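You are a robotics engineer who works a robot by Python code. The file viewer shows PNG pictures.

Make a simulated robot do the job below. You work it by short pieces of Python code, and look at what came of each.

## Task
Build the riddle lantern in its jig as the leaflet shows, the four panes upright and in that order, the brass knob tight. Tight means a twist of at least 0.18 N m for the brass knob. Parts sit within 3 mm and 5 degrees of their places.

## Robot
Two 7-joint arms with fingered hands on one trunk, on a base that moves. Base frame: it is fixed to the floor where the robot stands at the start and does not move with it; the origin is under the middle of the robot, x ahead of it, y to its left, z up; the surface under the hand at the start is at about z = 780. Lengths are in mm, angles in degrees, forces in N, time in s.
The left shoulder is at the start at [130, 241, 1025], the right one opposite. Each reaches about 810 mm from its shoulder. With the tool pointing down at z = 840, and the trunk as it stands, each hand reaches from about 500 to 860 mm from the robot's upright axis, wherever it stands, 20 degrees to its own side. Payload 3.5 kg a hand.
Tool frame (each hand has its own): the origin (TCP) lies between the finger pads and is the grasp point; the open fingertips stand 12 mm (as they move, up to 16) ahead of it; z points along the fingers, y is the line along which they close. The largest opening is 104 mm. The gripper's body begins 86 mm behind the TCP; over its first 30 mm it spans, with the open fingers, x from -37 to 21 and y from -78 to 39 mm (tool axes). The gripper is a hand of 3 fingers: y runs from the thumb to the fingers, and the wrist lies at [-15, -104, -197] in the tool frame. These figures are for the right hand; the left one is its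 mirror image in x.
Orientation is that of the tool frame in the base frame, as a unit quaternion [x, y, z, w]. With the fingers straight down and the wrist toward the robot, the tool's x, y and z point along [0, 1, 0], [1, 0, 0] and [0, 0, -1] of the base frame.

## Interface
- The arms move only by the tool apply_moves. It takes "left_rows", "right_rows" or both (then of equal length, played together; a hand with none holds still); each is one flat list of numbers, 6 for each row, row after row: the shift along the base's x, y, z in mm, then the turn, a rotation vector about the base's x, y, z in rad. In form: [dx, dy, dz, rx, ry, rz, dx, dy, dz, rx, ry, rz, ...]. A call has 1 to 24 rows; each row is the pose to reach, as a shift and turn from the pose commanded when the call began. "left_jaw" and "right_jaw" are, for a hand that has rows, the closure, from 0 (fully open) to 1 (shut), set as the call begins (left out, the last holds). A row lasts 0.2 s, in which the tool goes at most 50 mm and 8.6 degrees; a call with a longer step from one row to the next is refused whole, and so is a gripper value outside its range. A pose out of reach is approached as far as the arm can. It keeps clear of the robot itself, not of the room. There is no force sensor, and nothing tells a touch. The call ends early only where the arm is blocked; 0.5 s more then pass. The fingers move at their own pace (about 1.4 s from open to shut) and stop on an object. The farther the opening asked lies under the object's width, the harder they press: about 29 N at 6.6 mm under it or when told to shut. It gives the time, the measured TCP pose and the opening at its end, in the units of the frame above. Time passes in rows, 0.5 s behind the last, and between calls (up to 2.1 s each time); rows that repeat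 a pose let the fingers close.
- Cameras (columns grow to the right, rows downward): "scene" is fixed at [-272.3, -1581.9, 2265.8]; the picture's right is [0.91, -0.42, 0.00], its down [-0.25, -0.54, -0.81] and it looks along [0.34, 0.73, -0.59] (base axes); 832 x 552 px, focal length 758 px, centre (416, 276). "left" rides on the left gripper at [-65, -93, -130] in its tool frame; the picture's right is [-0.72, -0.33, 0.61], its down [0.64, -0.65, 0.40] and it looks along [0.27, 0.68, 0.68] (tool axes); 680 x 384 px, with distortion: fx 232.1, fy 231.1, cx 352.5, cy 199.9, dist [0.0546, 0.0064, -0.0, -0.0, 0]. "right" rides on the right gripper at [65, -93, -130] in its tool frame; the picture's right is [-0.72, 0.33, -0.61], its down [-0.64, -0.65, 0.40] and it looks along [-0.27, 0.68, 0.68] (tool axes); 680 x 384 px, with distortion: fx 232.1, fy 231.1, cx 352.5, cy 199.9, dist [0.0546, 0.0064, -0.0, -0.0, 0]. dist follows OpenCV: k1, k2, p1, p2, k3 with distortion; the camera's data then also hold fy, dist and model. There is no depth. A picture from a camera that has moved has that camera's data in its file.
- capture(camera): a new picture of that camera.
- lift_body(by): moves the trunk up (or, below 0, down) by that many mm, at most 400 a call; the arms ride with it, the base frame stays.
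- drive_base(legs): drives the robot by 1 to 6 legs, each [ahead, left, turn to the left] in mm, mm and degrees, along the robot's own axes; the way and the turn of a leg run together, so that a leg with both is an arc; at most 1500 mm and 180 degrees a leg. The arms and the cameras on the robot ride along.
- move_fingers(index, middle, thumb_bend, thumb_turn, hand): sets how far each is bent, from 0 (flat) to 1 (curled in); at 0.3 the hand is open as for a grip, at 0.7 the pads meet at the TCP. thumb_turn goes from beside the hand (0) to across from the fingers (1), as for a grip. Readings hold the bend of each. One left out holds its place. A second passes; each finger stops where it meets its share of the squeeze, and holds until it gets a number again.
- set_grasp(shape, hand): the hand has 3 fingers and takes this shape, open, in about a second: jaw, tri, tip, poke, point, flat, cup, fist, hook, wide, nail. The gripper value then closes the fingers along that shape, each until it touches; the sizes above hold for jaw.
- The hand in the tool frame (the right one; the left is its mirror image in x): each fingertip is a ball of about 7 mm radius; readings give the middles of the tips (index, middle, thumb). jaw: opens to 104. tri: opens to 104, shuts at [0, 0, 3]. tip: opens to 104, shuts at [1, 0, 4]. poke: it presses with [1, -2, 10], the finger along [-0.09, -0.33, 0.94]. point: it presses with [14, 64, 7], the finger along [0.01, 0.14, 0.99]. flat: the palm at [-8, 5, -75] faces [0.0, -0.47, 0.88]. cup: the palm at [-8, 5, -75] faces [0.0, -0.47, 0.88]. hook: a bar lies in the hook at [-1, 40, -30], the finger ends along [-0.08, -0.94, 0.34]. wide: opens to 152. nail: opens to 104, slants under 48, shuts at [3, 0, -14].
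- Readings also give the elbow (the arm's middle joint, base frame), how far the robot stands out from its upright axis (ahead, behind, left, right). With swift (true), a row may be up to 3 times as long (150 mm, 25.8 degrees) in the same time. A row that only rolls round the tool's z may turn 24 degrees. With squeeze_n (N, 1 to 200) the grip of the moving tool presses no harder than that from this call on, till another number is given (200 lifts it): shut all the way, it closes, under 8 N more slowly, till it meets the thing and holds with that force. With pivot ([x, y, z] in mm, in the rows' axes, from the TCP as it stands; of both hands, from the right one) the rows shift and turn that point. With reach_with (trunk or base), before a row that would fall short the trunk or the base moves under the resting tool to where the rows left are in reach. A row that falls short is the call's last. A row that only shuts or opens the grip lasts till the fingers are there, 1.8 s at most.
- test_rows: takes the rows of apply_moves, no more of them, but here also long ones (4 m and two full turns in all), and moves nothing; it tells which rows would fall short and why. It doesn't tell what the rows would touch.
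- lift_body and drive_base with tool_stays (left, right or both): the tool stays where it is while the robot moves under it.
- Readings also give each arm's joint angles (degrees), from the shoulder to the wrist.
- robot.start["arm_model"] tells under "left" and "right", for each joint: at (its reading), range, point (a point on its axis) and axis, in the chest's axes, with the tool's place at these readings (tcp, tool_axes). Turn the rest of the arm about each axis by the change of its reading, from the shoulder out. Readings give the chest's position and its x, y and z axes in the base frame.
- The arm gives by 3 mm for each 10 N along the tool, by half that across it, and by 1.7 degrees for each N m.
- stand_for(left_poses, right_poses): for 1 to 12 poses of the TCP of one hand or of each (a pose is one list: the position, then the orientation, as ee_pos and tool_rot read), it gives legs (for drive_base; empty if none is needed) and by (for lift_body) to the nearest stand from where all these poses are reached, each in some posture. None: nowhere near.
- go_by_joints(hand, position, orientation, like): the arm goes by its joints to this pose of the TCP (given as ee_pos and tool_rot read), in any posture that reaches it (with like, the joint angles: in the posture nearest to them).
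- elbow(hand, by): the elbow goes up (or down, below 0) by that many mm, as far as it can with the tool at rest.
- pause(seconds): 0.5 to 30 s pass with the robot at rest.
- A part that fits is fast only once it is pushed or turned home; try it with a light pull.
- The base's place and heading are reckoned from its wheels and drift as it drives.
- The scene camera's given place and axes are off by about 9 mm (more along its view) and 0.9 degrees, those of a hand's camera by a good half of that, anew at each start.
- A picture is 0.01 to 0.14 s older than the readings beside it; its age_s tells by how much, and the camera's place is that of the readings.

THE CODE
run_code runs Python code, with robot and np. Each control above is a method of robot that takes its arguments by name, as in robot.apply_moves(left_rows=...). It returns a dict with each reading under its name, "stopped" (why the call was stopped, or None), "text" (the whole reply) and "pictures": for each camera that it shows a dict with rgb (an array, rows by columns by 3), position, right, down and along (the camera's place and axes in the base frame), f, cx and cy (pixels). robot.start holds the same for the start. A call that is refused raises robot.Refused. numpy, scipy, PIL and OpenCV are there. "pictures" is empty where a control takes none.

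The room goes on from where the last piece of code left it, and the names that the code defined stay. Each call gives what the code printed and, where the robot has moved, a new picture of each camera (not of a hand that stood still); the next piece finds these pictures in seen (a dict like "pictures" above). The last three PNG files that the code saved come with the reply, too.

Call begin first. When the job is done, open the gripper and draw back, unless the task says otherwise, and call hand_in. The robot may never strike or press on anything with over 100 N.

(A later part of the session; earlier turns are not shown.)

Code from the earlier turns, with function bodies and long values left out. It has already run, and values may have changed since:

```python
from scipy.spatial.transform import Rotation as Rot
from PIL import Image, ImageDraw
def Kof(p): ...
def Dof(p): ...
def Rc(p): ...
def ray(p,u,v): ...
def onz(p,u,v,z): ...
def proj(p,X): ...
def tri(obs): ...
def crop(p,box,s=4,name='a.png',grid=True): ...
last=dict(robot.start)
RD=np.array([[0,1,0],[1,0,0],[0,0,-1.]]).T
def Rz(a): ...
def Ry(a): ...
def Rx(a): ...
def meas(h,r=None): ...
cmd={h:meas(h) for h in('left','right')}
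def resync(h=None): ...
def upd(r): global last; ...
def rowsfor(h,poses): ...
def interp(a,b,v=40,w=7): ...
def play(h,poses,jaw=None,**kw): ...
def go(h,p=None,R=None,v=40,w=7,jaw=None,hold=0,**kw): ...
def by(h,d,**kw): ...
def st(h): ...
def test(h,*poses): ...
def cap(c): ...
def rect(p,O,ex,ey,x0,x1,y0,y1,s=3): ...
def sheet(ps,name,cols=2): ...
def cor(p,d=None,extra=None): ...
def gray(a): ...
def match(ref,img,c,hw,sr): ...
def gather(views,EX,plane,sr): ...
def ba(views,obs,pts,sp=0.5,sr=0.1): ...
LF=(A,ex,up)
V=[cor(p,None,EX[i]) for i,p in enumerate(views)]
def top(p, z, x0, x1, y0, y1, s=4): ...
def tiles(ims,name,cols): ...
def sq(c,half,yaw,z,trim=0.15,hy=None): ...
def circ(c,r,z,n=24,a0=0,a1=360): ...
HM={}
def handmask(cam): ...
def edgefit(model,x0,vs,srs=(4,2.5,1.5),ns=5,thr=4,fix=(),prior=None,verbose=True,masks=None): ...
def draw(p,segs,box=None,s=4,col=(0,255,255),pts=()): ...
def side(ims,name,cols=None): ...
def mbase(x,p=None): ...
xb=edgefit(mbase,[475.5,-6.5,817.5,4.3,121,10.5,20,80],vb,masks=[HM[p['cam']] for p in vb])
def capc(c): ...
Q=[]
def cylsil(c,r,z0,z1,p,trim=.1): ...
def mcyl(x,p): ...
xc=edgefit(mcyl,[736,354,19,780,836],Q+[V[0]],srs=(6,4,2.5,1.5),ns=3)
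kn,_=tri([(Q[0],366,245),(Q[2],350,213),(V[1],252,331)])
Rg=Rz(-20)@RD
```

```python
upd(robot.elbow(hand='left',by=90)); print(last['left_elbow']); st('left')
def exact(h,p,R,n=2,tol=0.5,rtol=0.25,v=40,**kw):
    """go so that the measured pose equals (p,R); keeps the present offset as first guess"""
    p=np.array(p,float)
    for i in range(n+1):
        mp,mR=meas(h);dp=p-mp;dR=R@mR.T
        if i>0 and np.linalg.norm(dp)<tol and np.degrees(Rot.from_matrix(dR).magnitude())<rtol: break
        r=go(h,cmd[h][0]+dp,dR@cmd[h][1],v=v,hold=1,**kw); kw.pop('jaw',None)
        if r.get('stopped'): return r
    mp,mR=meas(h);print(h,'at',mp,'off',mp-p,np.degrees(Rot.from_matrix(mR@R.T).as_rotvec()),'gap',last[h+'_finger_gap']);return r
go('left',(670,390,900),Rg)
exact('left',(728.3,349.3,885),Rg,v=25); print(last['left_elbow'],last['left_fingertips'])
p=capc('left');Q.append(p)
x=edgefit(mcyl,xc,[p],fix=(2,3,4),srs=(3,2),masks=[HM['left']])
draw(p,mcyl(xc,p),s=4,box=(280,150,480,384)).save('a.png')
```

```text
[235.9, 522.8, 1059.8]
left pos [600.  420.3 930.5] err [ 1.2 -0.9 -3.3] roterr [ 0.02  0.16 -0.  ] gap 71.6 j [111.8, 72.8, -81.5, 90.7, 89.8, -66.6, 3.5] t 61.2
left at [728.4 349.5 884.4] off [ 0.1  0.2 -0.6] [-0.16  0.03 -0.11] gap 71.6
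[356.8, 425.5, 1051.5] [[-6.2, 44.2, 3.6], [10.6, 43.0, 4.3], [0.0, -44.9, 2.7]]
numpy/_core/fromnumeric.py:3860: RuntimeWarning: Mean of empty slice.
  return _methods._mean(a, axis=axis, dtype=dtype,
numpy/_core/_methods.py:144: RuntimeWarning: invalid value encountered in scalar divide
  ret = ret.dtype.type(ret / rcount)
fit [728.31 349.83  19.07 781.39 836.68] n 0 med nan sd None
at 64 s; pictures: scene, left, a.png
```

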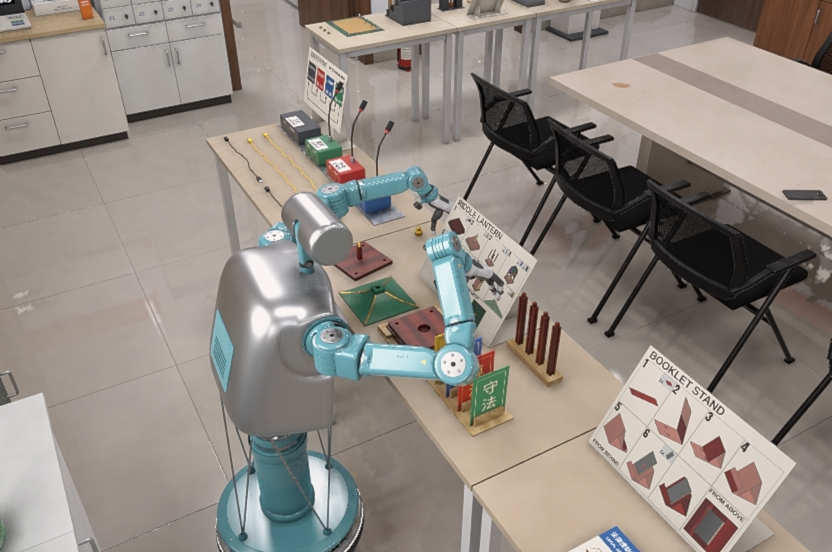

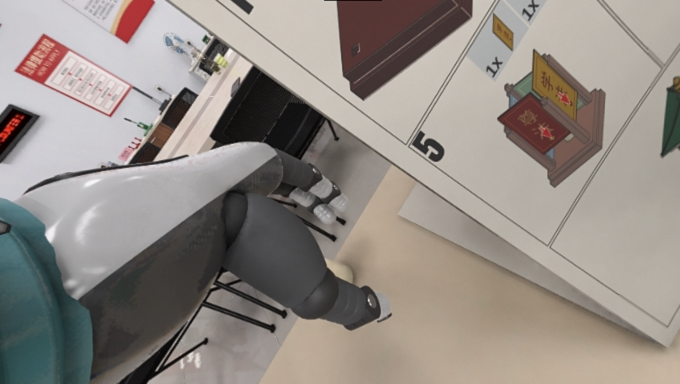

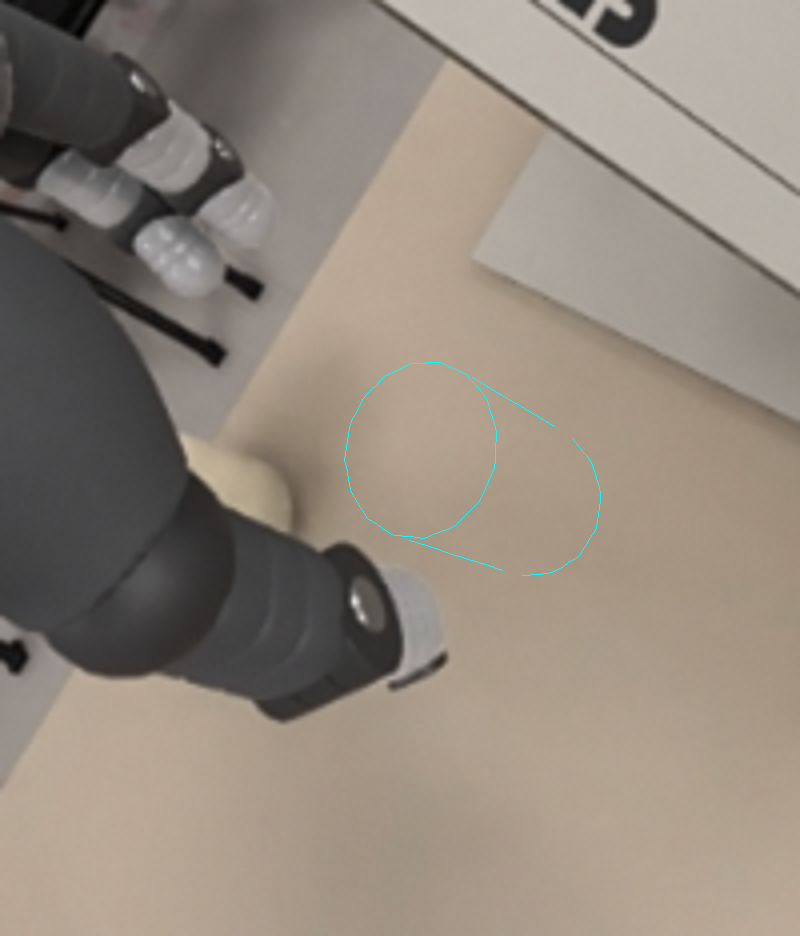

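```python
print(proj(p,[[781.97,303.36,781.35],[595.41,292.81,787.91]]))
print(p['position'],p['along'],p['tcp'],p['age_s'])
print('candle base edge',onz(p,353,275,781),onz(p,345,263,781))
q=seen['left'];print(q['position'])
print(last['text'])
import glob;print(sorted(glob.glob('pics/*'))[-12:])
```

```text
[[399.8  213.96]
 [654.74 344.37]]
[ 615.9   319.64 1014.25] [ 0.73  0.01 -0.68] [728.4 349.5 884.4] 0.037
candle base edge [788.03 397.35 781.  ] [809.11 394.67 781.  ]
[ 618.9  321.1 1014.6]
clock: 64.3
left_ee_pos: [728.4, 349.5, 884.4]
left_tool_rot: [0.82, 0.573, -0.001, 0.001]
left_finger_gap: 71.6
left_shape: jaw
left_bend: [0.42, 0.42, 0.43, 0.99]
left_fingertips: [[-6.2, 44.2, 3.6], [10.6, 43.0, 4.3], [0.0, -44.9, 2.7]]
left_joint angles: [106.8, 43.5, -82.8, 55.2, 92.2, -59.9, -9.9]
left_elbow: [356.8, 425.5, 1051.5]
right_ee_pos: [521.2, -218.4, 1061.0]
right_tool_rot: [0.708, 0.706, 0.002, -0.002]
right_finger_gap: 103.4
right_shape: jaw
right_bend: [0.3, 0.3, 0.3, 0.97]
right_fingertips: [[5.6, 57.6, 3.3], [-11.2, 59.4, 3.7], [0.1, -59.2, 3.1]]
right_joint angles: [107.5, 43.6, -45.6, 114.5, 72.7, -115.3, 57.2]
right_elbow: [353.9, -433.1, 1073.0]
left joints allow a turn about the tool's z of: [20.0, -100.0]
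trunk travel left (down, up): [-147.0, 607.0]
robot x, y, heading: [-3.6, -0.3, 0.2]
stands out: [803.0, 240.0, 491.0, 509.0]
chest position: [102.0, 0.7, 1052.3]
chest axes: [[0.9596, 0.0, -0.2815], [0.0, 1.0, 0.0], [0.2815, 0.0, 0.9596]]
['pics/110_right.json', 'pics/110_right.png', 'pics/110_scene.json', 'pics/110_scene.png', 'pics/116_left.json', 'pics/116_left.png', 'pics/117_left.json', 'pics/117_left.png', 'pics/117_right.json', 'pics/117_right.png', 'pics/117_scene.json', 'pics/117_scene.png']
at 64 s; pictures: none, as the robot has not moved
```

```python
fs=sorted(glob.glob('pics/*_left.png'),key=lambda s:int(s.split('/')[1].split('_')[0]))[-6:];print(fs)
for f in fs: print(f,open(f[:-3]+'json').read()[:300])
side([Image.open(f) for f in fs],'a.png',2)
s_=robot.capture(camera='scene')['pictures']['scene'];crop(s_,(380,170,500,270),8,'b.png')
```

```text
['pics/098_left.png', 'pics/099_left.png', 'pics/105_left.png', 'pics/110_left.png', 'pics/116_left.png', 'pics/117_left.png']
pics/098_left.png {"position": [579.9, 311.9, 1033.0], "right": [0.1435, -0.778, -0.6117], "down": [-0.9014, 0.1526, -0.4054], "along": [0.4087, 0.6096, -0.6792], "f": 232.1, "cx": 352.5, "cy": 199.9, "fy": 231.1, "dist": [0.0546, 0.0064, -0.0, -0.0, 0], "model": "radial", "age_s": 0.025}
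pics/099_left.png {"position": [579.9, 311.9, 1033.0], "right": [0.1435, -0.778, -0.6117], "down": [-0.9014, 0.1526, -0.4054], "along": [0.4087, 0.6096, -0.6792], "f": 232.1, "cx": 352.5, "cy": 199.9, "fy": 231.1, "dist": [0.0546, 0.0064, -0.0, -0.0, 0], "model": "radial", "age_s": 0.025}
pics/105_left.png {"position": [579.9, 311.9, 1033.0], "right": [0.1435, -0.778, -0.6117], "down": [-0.9014, 0.1526, -0.4054], "along": [0.4087, 0.6096, -0.6792], "f": 232.1, "cx": 352.5, "cy": 199.9, "fy": 231.1, "dist": [0.0546, 0.0064, -0.0, -0.0, 0], "model": "radial", "age_s": 0.025}
pics/110_left.png {"position": [491.3, 383.0, 1063.4], "right": [-0.5001, -0.6127, -0.6119], "down": [-0.4631, 0.7864, -0.4089], "along": [0.7317, 0.0789, -0.677], "f": 232.1, "cx": 352.5, "cy": 199.9, "fy": 231.1, "dist": [0.0546, 0.0064, -0.0, -0.0, 0], "model": "radial", "age_s": 0.031}
pics/116_left.png {"position": [618.9, 321.1, 1014.6], "right": [-0.5556, -0.5643, -0.6107], "down": [-0.3926, 0.8255, -0.4056], "along": [0.7329, 0.0144, -0.6801], "f": 232.1, "cx": 352.5, "cy": 199.9, "fy": 231.1, "dist": [0.0546, 0.0064, -0.0, -0.0, 0], "model": "radial", "age_s": 0.037}
pics/117_left.png {"position": [618.9, 321.1, 1014.6], "right": [-0.5556, -0.5643, -0.6107], "down": [-0.3926, 0.8255, -0.4056], "along": [0.7329, 0.0144, -0.6801], "f": 232.1, "cx": 352.5, "cy": 199.9, "fy": 231.1, "dist": [0.0546, 0.0064, -0.0, -0.0, 0], "model": "radial", "age_s": 0.037}
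at 64 s; pictures: a.png, b.png
```

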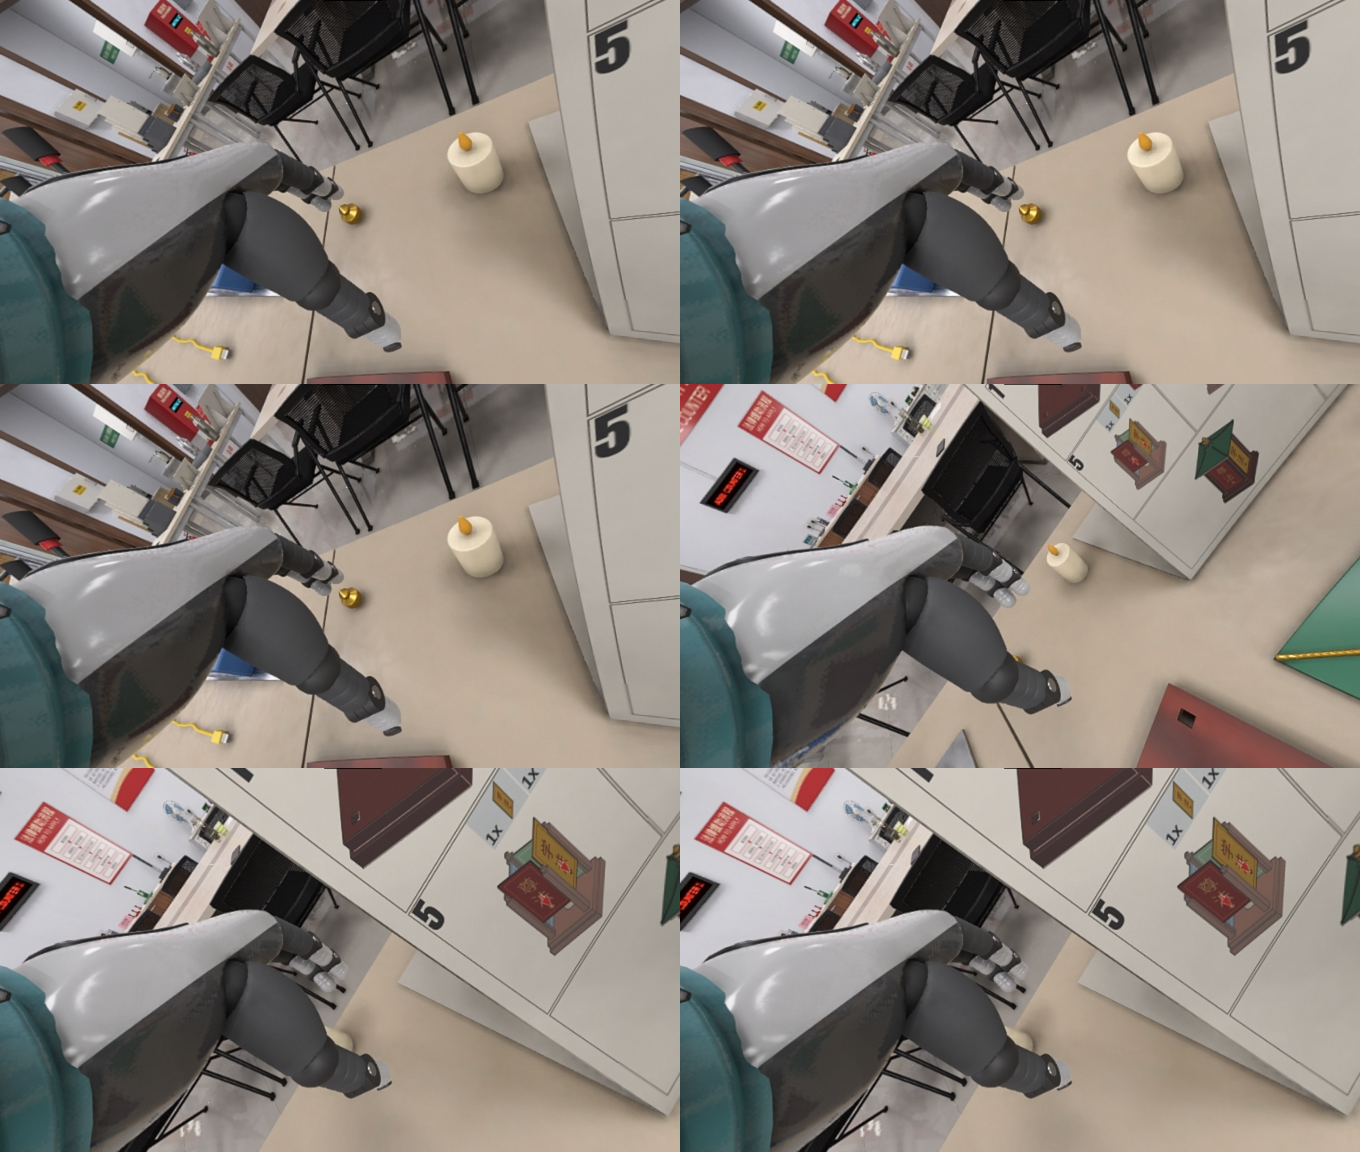

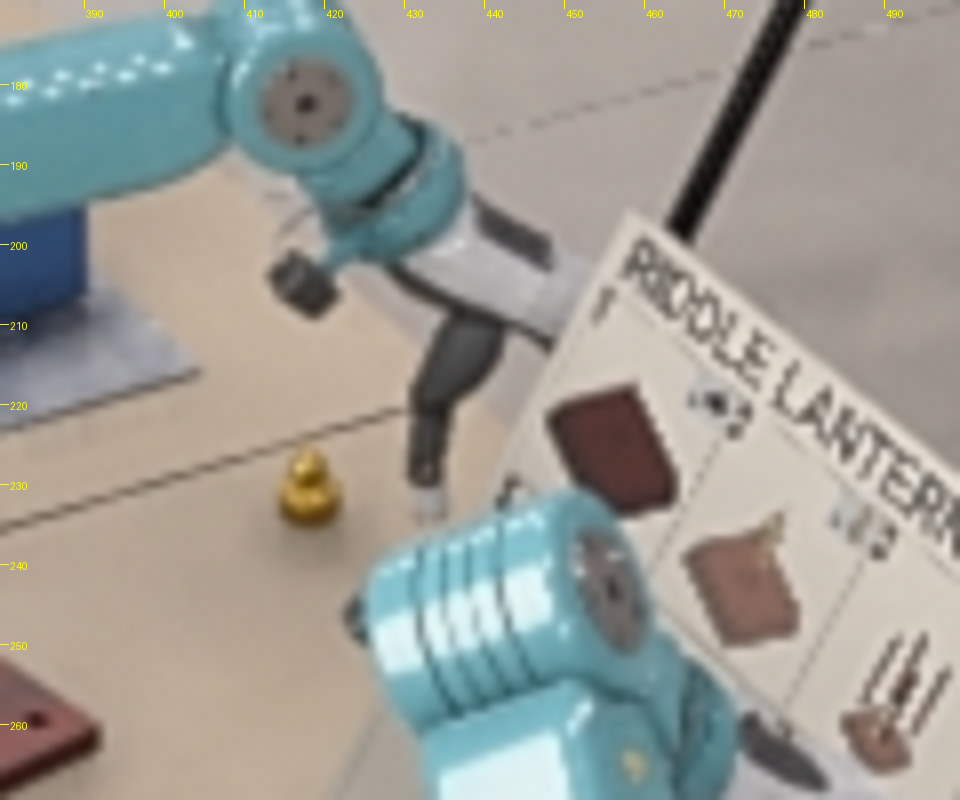

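```python
go('left',(715,365,905),v=8);st('left');Q2=[capc('left')]
go('left',(700,430,930),v=12);st('left');Q2.append(capc('left'))
go('left',(700,470,930),v=12);st('left');Q2.append(capc('left'))
sheet(Q2,'a.png')
```

```text
left pos [714.8 365.7 903.5] err [-0.2  0.7 -1.5] roterr [ 0.19  0.13 -0.12] gap 71.6 j [110.4, 47.4, -85.5, 59.1, 94.1, -61.0, -9.1] t 65.5
left pos [699.4 429.8 926.8] err [-0.6 -0.2 -3.2] roterr [ 0.19  0.13 -0.12] gap 71.6 j [111.6, 50.6, -81.5, 51.8, 97.2, -66.8, -20.0] t 67.1
left pos [700.1 468.6 927.7] err [ 0.1 -1.4 -2.3] roterr [ 0.12  0.22 -0.12] gap 71.6 j [111.7, 47.8, -78.9, 38.5, 99.1, -69.9, -31.0] t 68.3
at 68 s; pictures: scene, left, a.png
```

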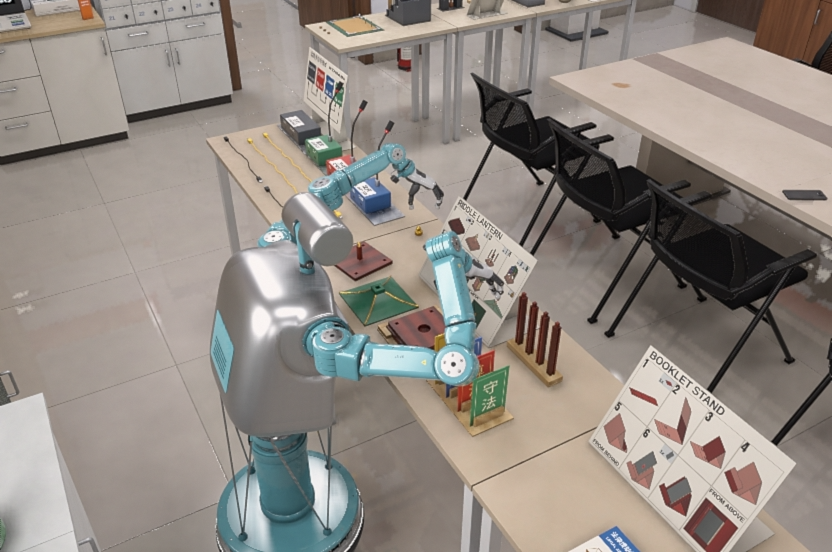

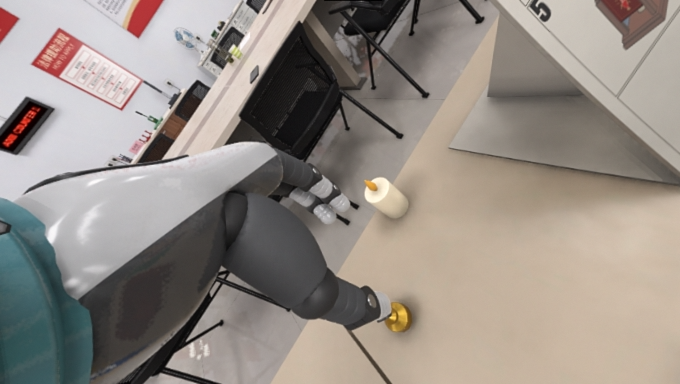

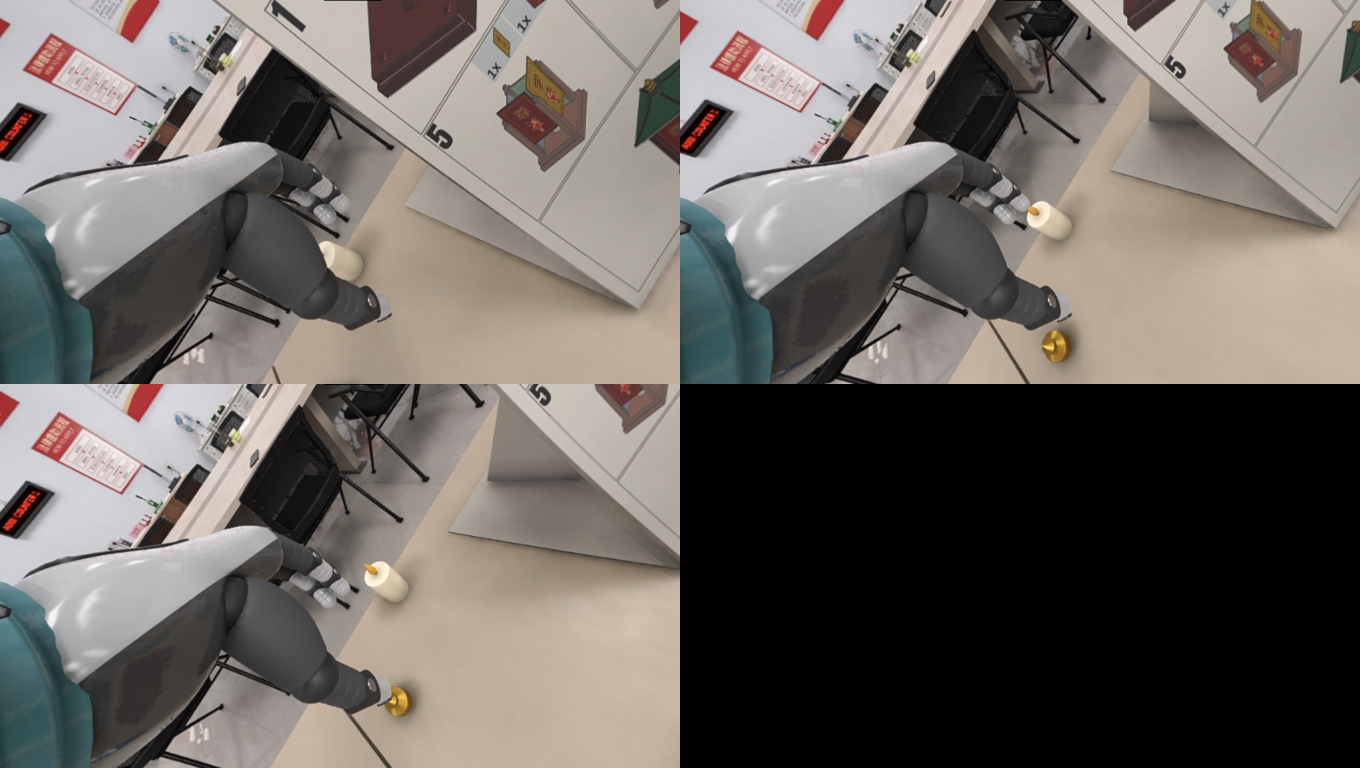

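```python
f,_=tri([(Q2[1],350,209),(Q2[2],367,182)]);print(f,_,onz(Q2[2],378,190,836.7))
g=onz(Q2[2],378,190,836.7)
xc2=edgefit(mcyl,[g[0],g[1],19.07,781.4,836.7],Q2[1:],fix=(2,3,4),srs=(5,3,2),ns=3)
side([draw(p,mcyl(xc2,p),s=6) for p in Q2]+[draw(Q2[1],circ(kn,14,781),s=6)],'a.png',2)
print('table edge',onz(Q2[2],497,15,781),onz(Q2[2],270,384,781))
q=capc('left')
```

```text
[801.47 412.88 853.72] [1.56 1.56] [795.87 412.7  836.7 ]
fit [799.84 412.85  19.07 781.4  836.7 ] n 140 med 0.22 sd [0.09 0.09]
table edge [856.16  77.37 781.  ] [804.1 731.2 781. ]
at 68 s; pictures: a.png
```

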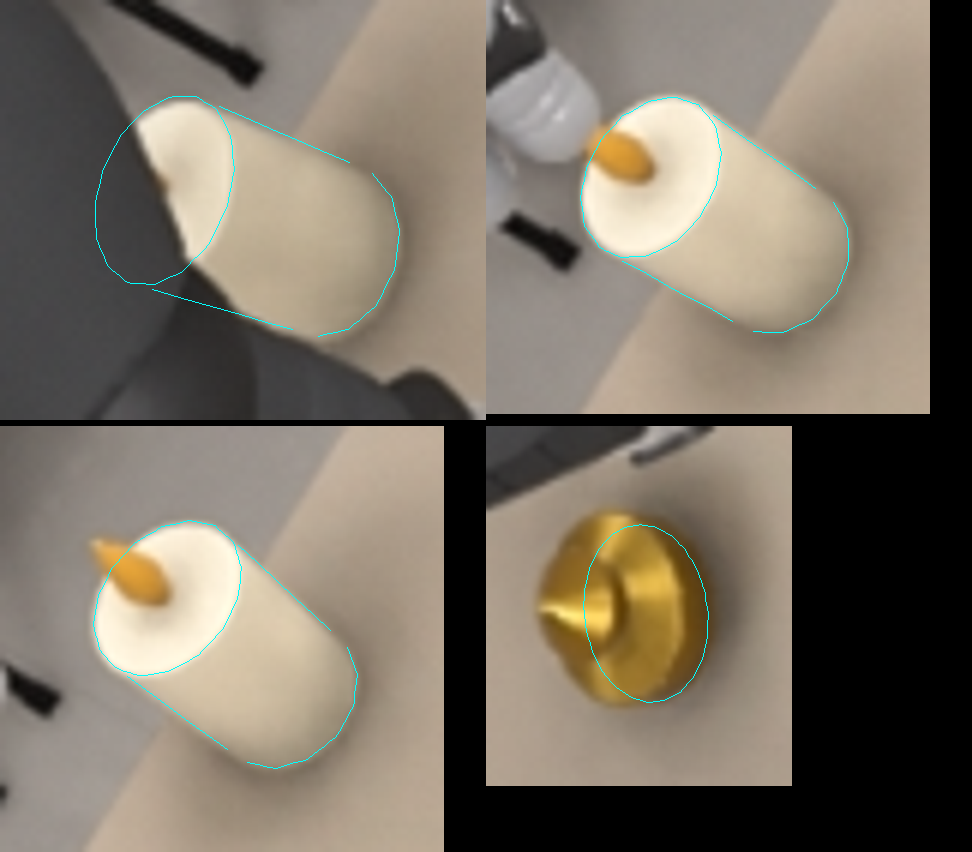

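```python
for yaw in(-10,0,10):
    print(yaw);test('left',((720,440,920),Rz(yaw)@RD),((800,413,900),Rz(yaw)@RD),((800,413,818),Rz(yaw)@RD))
print(robot.stand_for(left_poses=[[800,413,818]+list(Rot.from_matrix(Rz(0)@RD).as_quat())])['text'])
# table front edge
print('front edge',onz(V[5],600,83,781),onz(V[5],675,180,781), onz(V[15],60,25,781),onz(V[15],3,205,781))
```

```text
-10
left hand would fall short: row 2, 3 (row 2: the arm is stretched; short by 45.0 mm and 0.0 degrees; the last pose is in reach with the trunk moved by -100.0 mm; with reach_with the robot looks for a place from which the rows are in reach)
left fingertips at the last pose, as now bent (base frame): [[842.0, 398.0, 812.0], [844.0, 415.0, 812.0], [756.0, 420.0, 813.0]]
0
left hand would fall short: row 2, 3 (row 2: the arm is stretched; short by 36.0 mm and 0.0 degrees; the last pose is in reach with the trunk moved by -100.0 mm; with reach_with the robot looks for a place from which the rows are in reach)
left fingertips at the last pose, as now bent (base frame): [[844.0, 406.0, 812.0], [843.0, 423.0, 812.0], [755.0, 412.0, 813.0]]
10
left hand would fall short: row 2, 3 (row 2: the arm is stretched; short by 27.0 mm and 0.0 degrees; the last pose is in reach with the trunk moved by -50.0 mm; with reach_with the robot looks for a place from which the rows are in reach)
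left fingertips at the last pose, as now bent (base frame): [[844.0, 414.0, 812.0], [841.0, 430.0, 812.0], [756.0, 405.0, 813.0]]
legs: [[75.0, 75.0, 0.0], [0.0, 0.0, -15.0]]
by: 0.0
front edge [303.73 -91.26 781.  ] [298.78  37.11 781.  ] [265.45 273.94 781.  ] [298.21  59.91 781.  ]
at 68 s; pictures: scene
```

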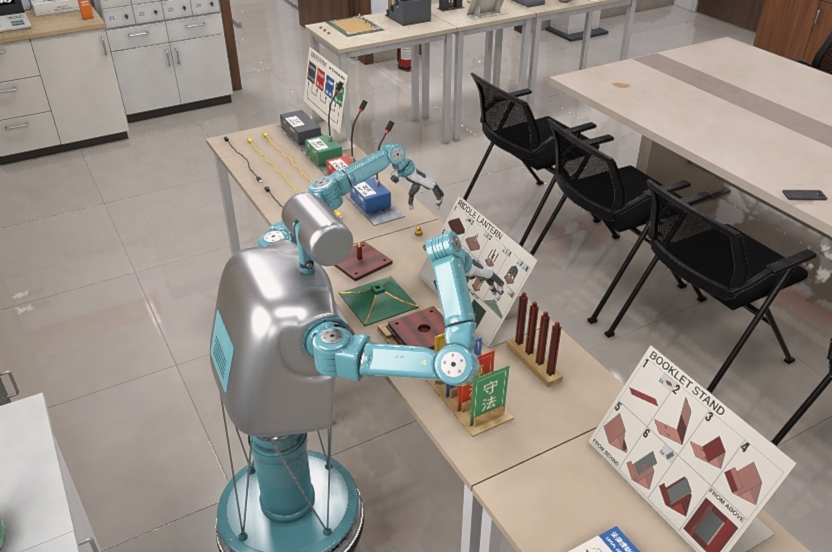

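```python
go('left',(640,470,940),Rz(-5)@RD,v=25)
r=upd(robot.drive_base(legs=[[70,0,0]])); resync(); print(last['robot x, y, heading']); st('left');st('right')
Rg=Rz(0)@RD
test('left',((740,450,920),Rg),((800,413,890),Rg),((800,413,818),Rg))
go('left',(740,465,920),Rg,v=20,hold=1); Q3=[capc('left')]
x=edgefit(mcyl,xc2,Q3,fix=(2,3,4),srs=(5,3,2),ns=3)
draw(Q3[0],mcyl(x,Q3[0]),s=6).save('a.png')
```

```text
[71.4, 1.3, -0.1]
left pos [707.1 468.7 938.4] err [0. 0. 0.] roterr [0. 0. 0.] gap 71.6 j [114.9, 67.0, -84.8, 75.8, 87.4, -66.3, 3.9] t 71.0
right pos [ 587.8 -219.  1062.1] err [0. 0. 0.] roterr [0. 0. 0.] gap 103.4 j [107.7, 43.5, -45.6, 114.4, 72.8, -115.4, 57.2] t 71.0
every row is in reach
left fingertips at the last pose, as now bent (base frame): [[845.0, 407.0, 813.0], [844.0, 424.0, 813.0], [756.0, 413.0, 814.0]]
fit [799.75 413.9   19.07 781.4  836.7 ] n 70 med 0.18 sd [0.09 0.08]
at 72 s; pictures: scene, right, left, a.png
```

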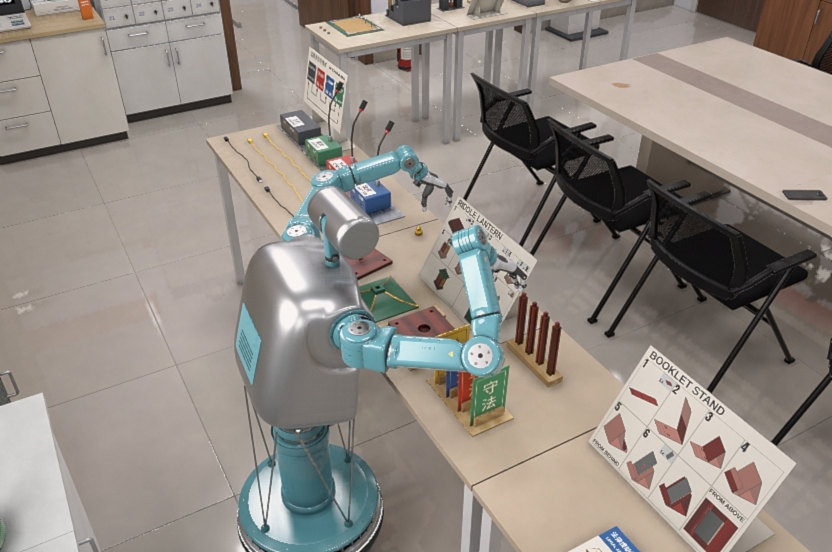

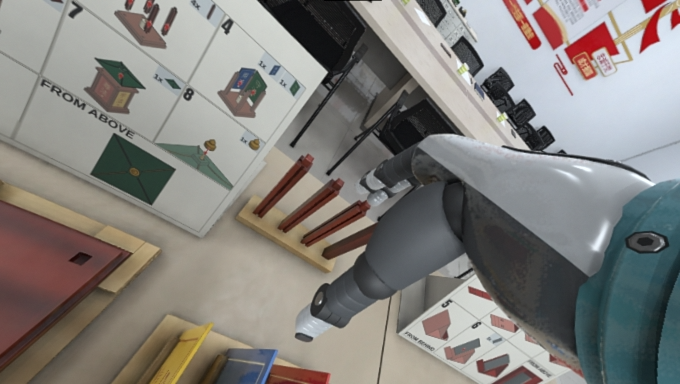

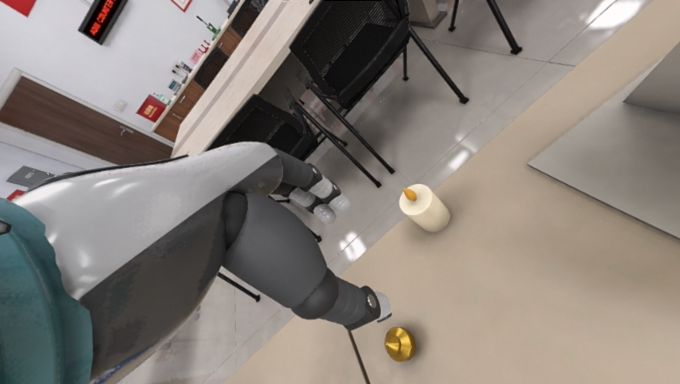

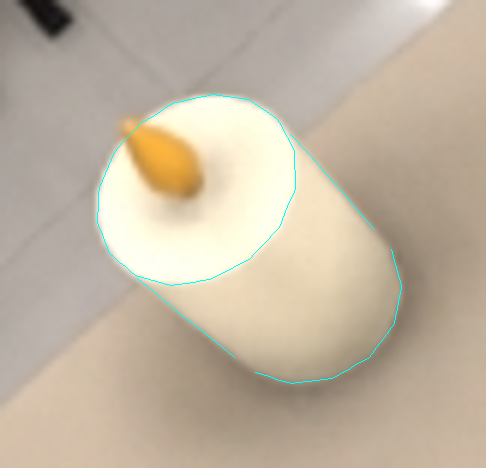

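```python
exact('left',(799.5,412.8,895),Rg,v=12)
p=capc('left')
x=edgefit(mcyl,x,[p],fix=(2,3,4),srs=(4,3,2),ns=3,masks=[HM['left']])
draw(p,mcyl(x,p),s=4,box=(280,150,480,384)).save('a.png')
```

```text
left at [799.6 410.7 895.4] off [ 0.1 -2.1  0.4] [-0.49 -0.32  0.  ] gap 71.6
fit [797.98 414.24  19.07 781.4  836.7 ] n 71 med 0.16 sd [0.07 0.07]
at 75 s; pictures: scene, left, a.png
```

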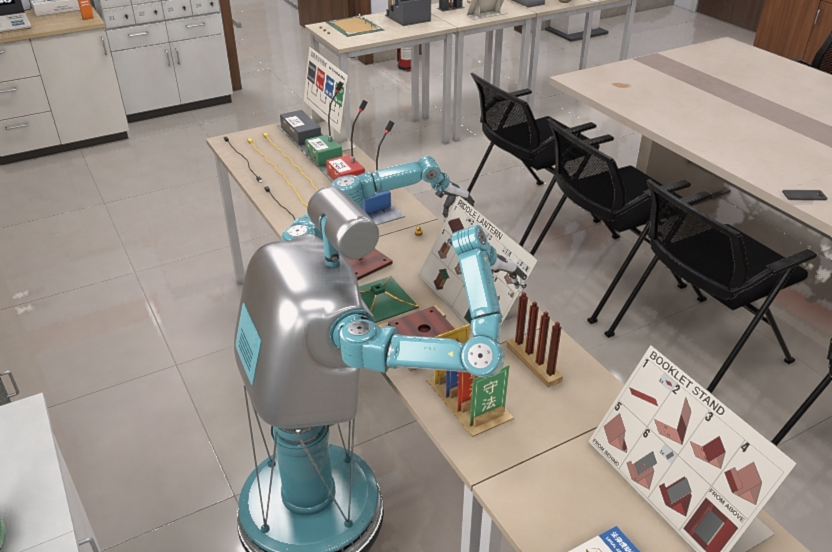

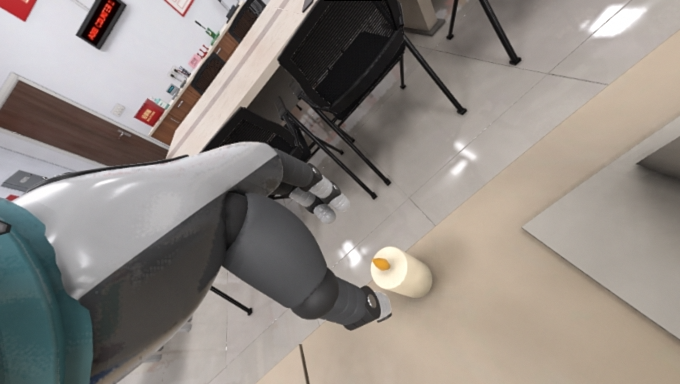

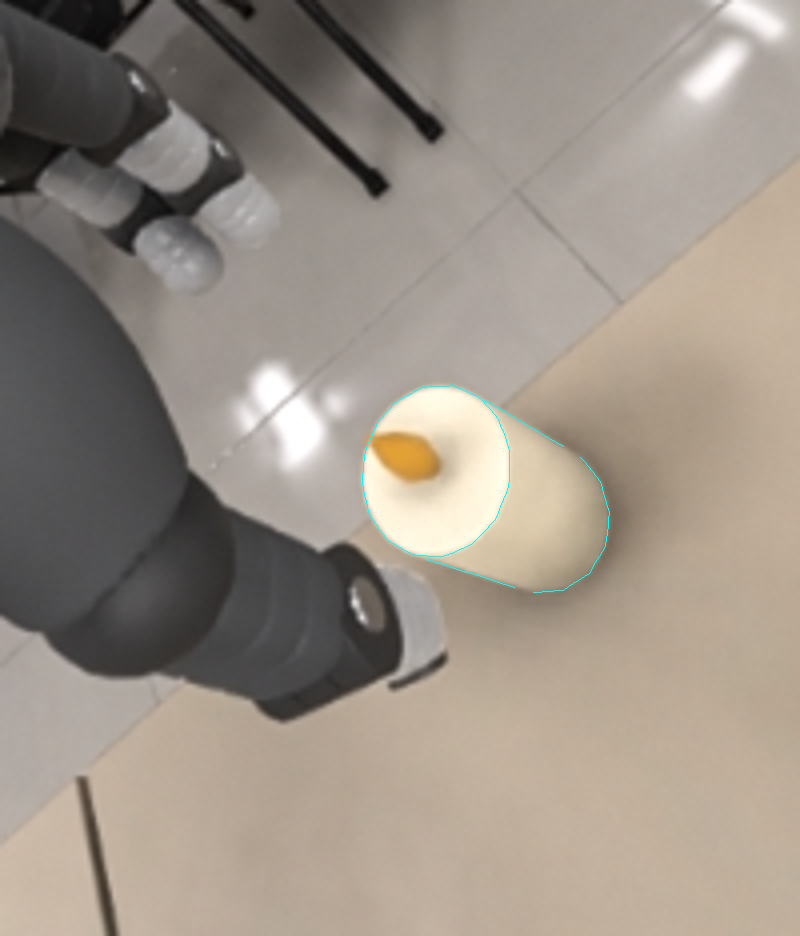

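```python
cc=np.array([798.5,413.0])
exact('left',(*cc,850),Rg,v=12,n=0)
exact('left',(*cc,823),Rg,v=10,n=1)
r=go('left',jaw=1.0,squeeze_n=12,hold=3); st('left'); print(last['left_fingertips'])
p=capc('left')
x2=edgefit(mcyl,x,[p],fix=(2,3,4),srs=(4,3,2),ns=3,masks=[HM['left']])
draw(p,mcyl(x2,p),s=4,box=(280,150,480,384)).save('a.png')
```

```text
left at [798.4 413.1 851.3] off [-0.1  0.1  1.3] [-0.16  0.16  0.  ] gap 71.6
left at [798.  413.4 822.7] off [-0.5  0.4 -0.3] [-0.16  0.16  0.  ] gap 71.6
left pos [798.2 413.1 822.9] err [-1.1  0.2 -0.1] roterr [-0.  0. -0.] gap 30.7 j [102.3, 47.4, -87.5, 56.1, 81.5, -51.6, 11.1] t 80.6
[[-5.6, 21.1, 4.0], [10.9, 20.1, 3.9], [-0.6, -25.0, 2.6]]
fit [797.47 413.86  19.07 781.4  836.7 ] n 50 med 0.2 sd [0.08 0.08]
at 81 s; pictures: scene, left, a.png
```

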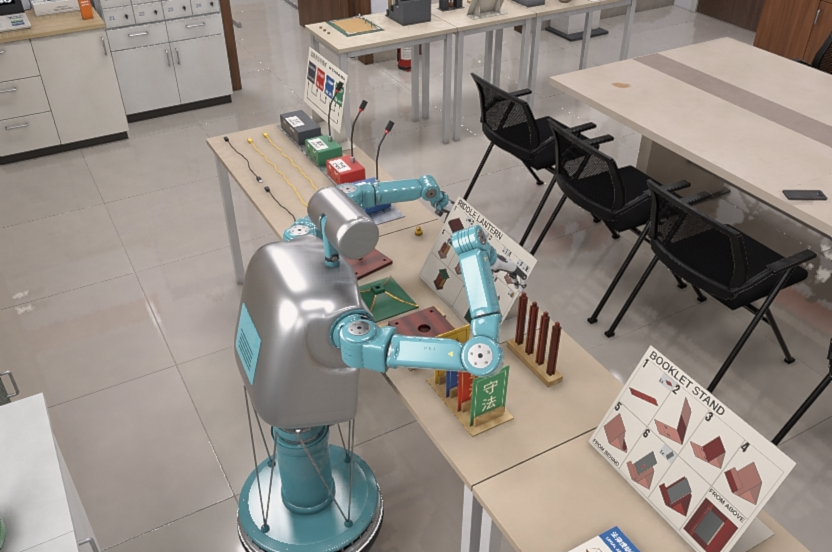

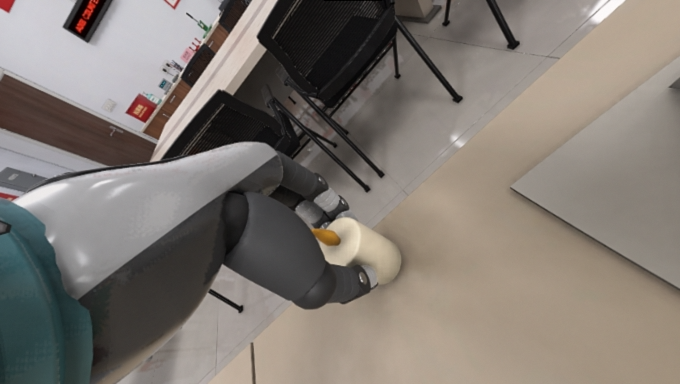

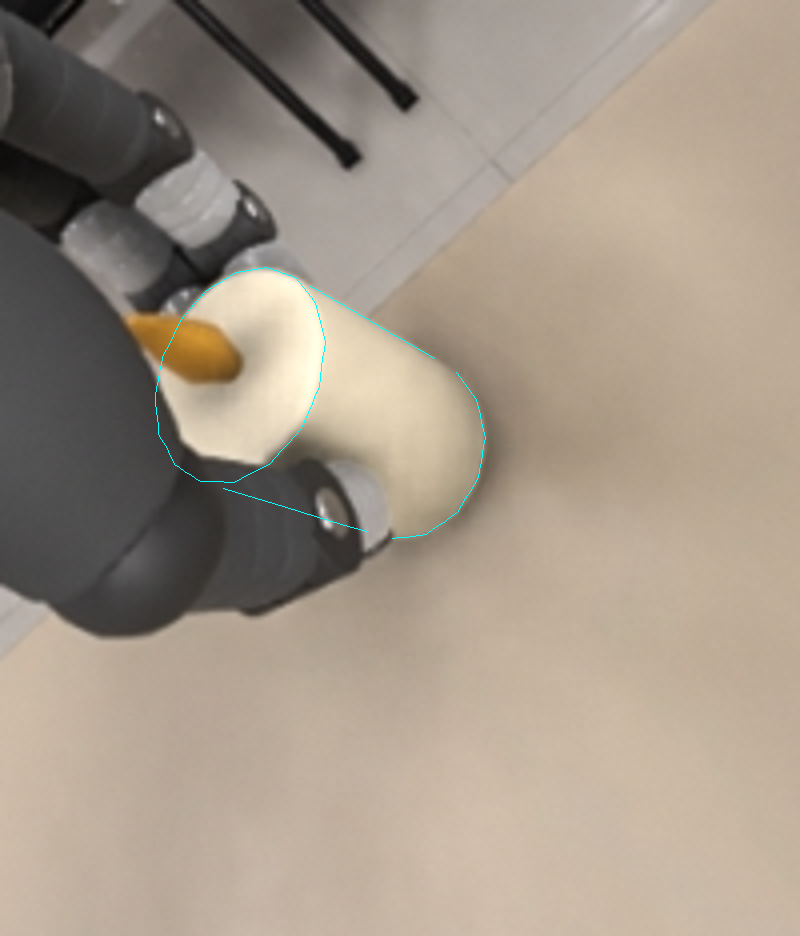

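```python
by('left',(0,0,40),v=10)
go('left',(700,430,930),v=25)
go('left',(630,400,960),v=25);st('left')
r=upd(robot.drive_base(legs=[[-70,0,0]])); resync(); print(last['robot x, y, heading']); st('left');st('right')
go('left',(500,250,960),RD,v=30)
go('left',(450,90,940),RD,v=30,hold=1);st('left');print(last['left_elbow'],last['left_fingertips'])
pl=capc('left');pr=capc('right')
for p in(pl,pr): edgefit(mbase,xb,[p],fix=(2,4,5,6,7),srs=(6,4,2.5,1.5),masks=[HM[p['cam']]])
```

```text
left pos [630.5 400.8 961.5] err [0.5 0.8 1.5] roterr [-0.08 -0.08 -0.  ] gap 31.0 j [117.6, 76.5, -81.5, 105.9, 79.6, -75.7, 30.3] t 84.5
[-1.8, -2.3, 0.1]
left pos [560.6 400.9 962.7] err [0. 0. 0.] roterr [0. 0. 0.] gap 31.0 j [117.6, 76.5, -81.5, 105.7, 79.7, -75.7, 30.1] t 86.0
right pos [ 519.  -219.7 1061.1] err [0. 0. 0.] roterr [0. 0. 0.] gap 103.4 j [107.7, 43.5, -45.6, 114.4, 72.8, -115.4, 57.2] t 86.0
left pos [447.6  90.  937.6] err [-2.4  0.  -2.4] roterr [0. 0. 0.] gap 31.0 j [120.1, 33.3, -82.7, 134.9, 72.2, -99.5, 99.0] t 89.4
[378.6, 380.2, 1116.9] [[-5.6, 21.1, 4.0], [10.9, 20.1, 3.9], [-0.6, -25.0, 2.6]]
fit [473.93  -6.96 819.38   4.45 120.31  10.21  20.15  80.17] n 156 med 0.16 sd [0.05 0.05 0.04]
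fit [472.6   -7.43 819.38   4.41 120.31  10.21  20.15  80.17] n 106 med 0.15 sd [0.06 0.05 0.05]
at 89 s; pictures: scene, right, left
```

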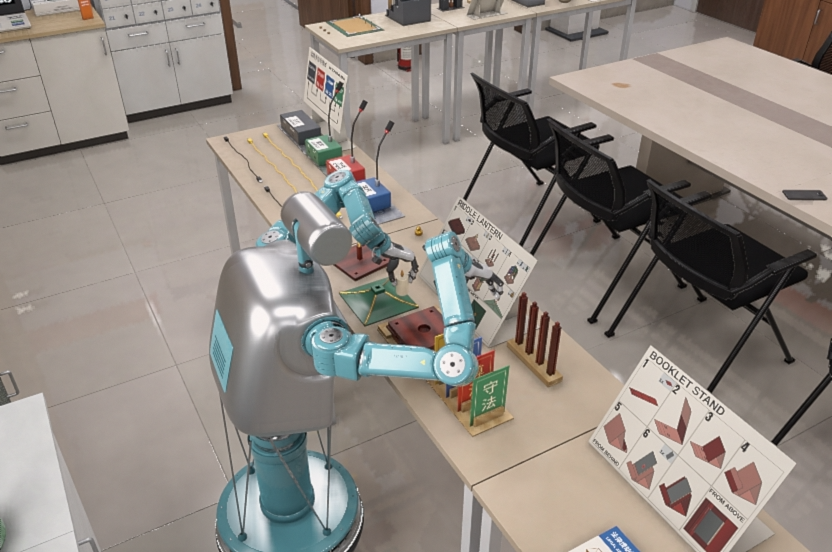

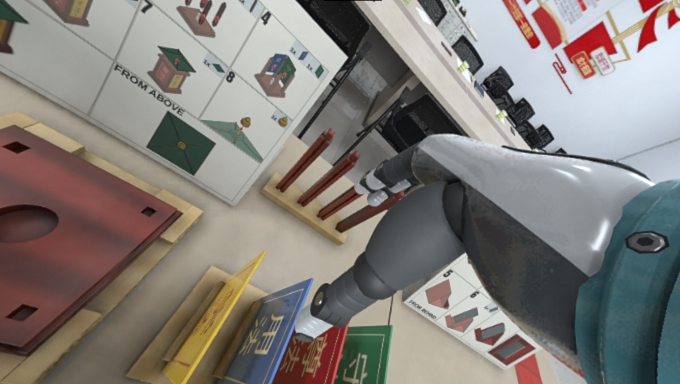

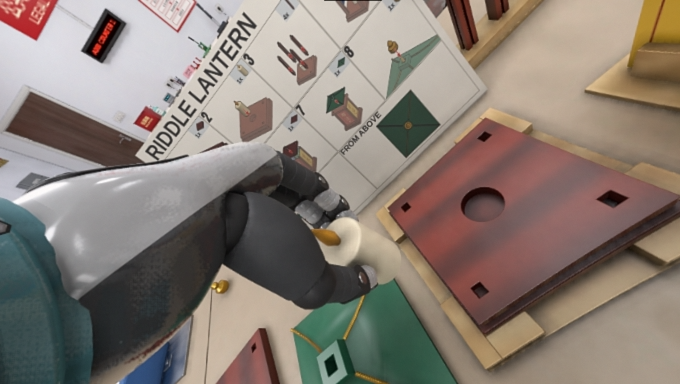

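```python
go('right',(520,-230,1040),Rz(35)@RD,v=25);print(last['right_elbow'])
exact('left',(474,-8,900),RD,v=25,n=0)
exact('left',(474,-8.3,873),RD,v=12,n=2)
pl=capc('left');pr=capc('right')
tp=meas('left')[0]
x0=[tp[0]-.7,tp[1]+.8,19.07,tp[2]-41.5,tp[2]+13.8]
xl=edgefit(mcyl,x0,[pl],fix=(2,3,4),srs=(3,2),ns=3,masks=[HM['left']])
xr=edgefit(mcyl,x0,[pr],fix=(2,3,4),srs=(3,2),ns=3,masks=[HM['right']])
for p in(pl,pr): edgefit(mbase,xb,[p],fix=(2,4,5,6,7),srs=(2.5,1.5),masks=[HM[p['cam']]])
side([draw(p,mcyl(x0,p)+circ(xb,20,xb[2]),s=6) for p in(pl,pr)],'a.png')
```

```text
[318.1, -471.4, 1051.6]
left at [475.7  -7.3 900.5] off [1.7 0.7 0.5] [0. 0. 0.] gap 29.9
left at [475.7  -6.6 874.5] off [1.7 1.7 1.5] [0. 0. 0.] gap 29.9
fit [475.6   -7.34  19.07 833.   888.3 ] n 48 med 0.6 sd [0.09 0.11]
fit [474.9   -8.53  19.07 833.   888.3 ] n 66 med 0.35 sd [0.1  0.13]
fit [474.64  -6.82 819.38   4.13 120.31  10.21  20.15  80.17] n 94 med 0.31 sd [0.07 0.06 0.06]
fit [474.11  -7.49 819.38   4.47 120.31  10.21  20.15  80.17] n 124 med 0.17 sd [0.06 0.08 0.05]
at 95 s; pictures: scene, right, left, a.png
```

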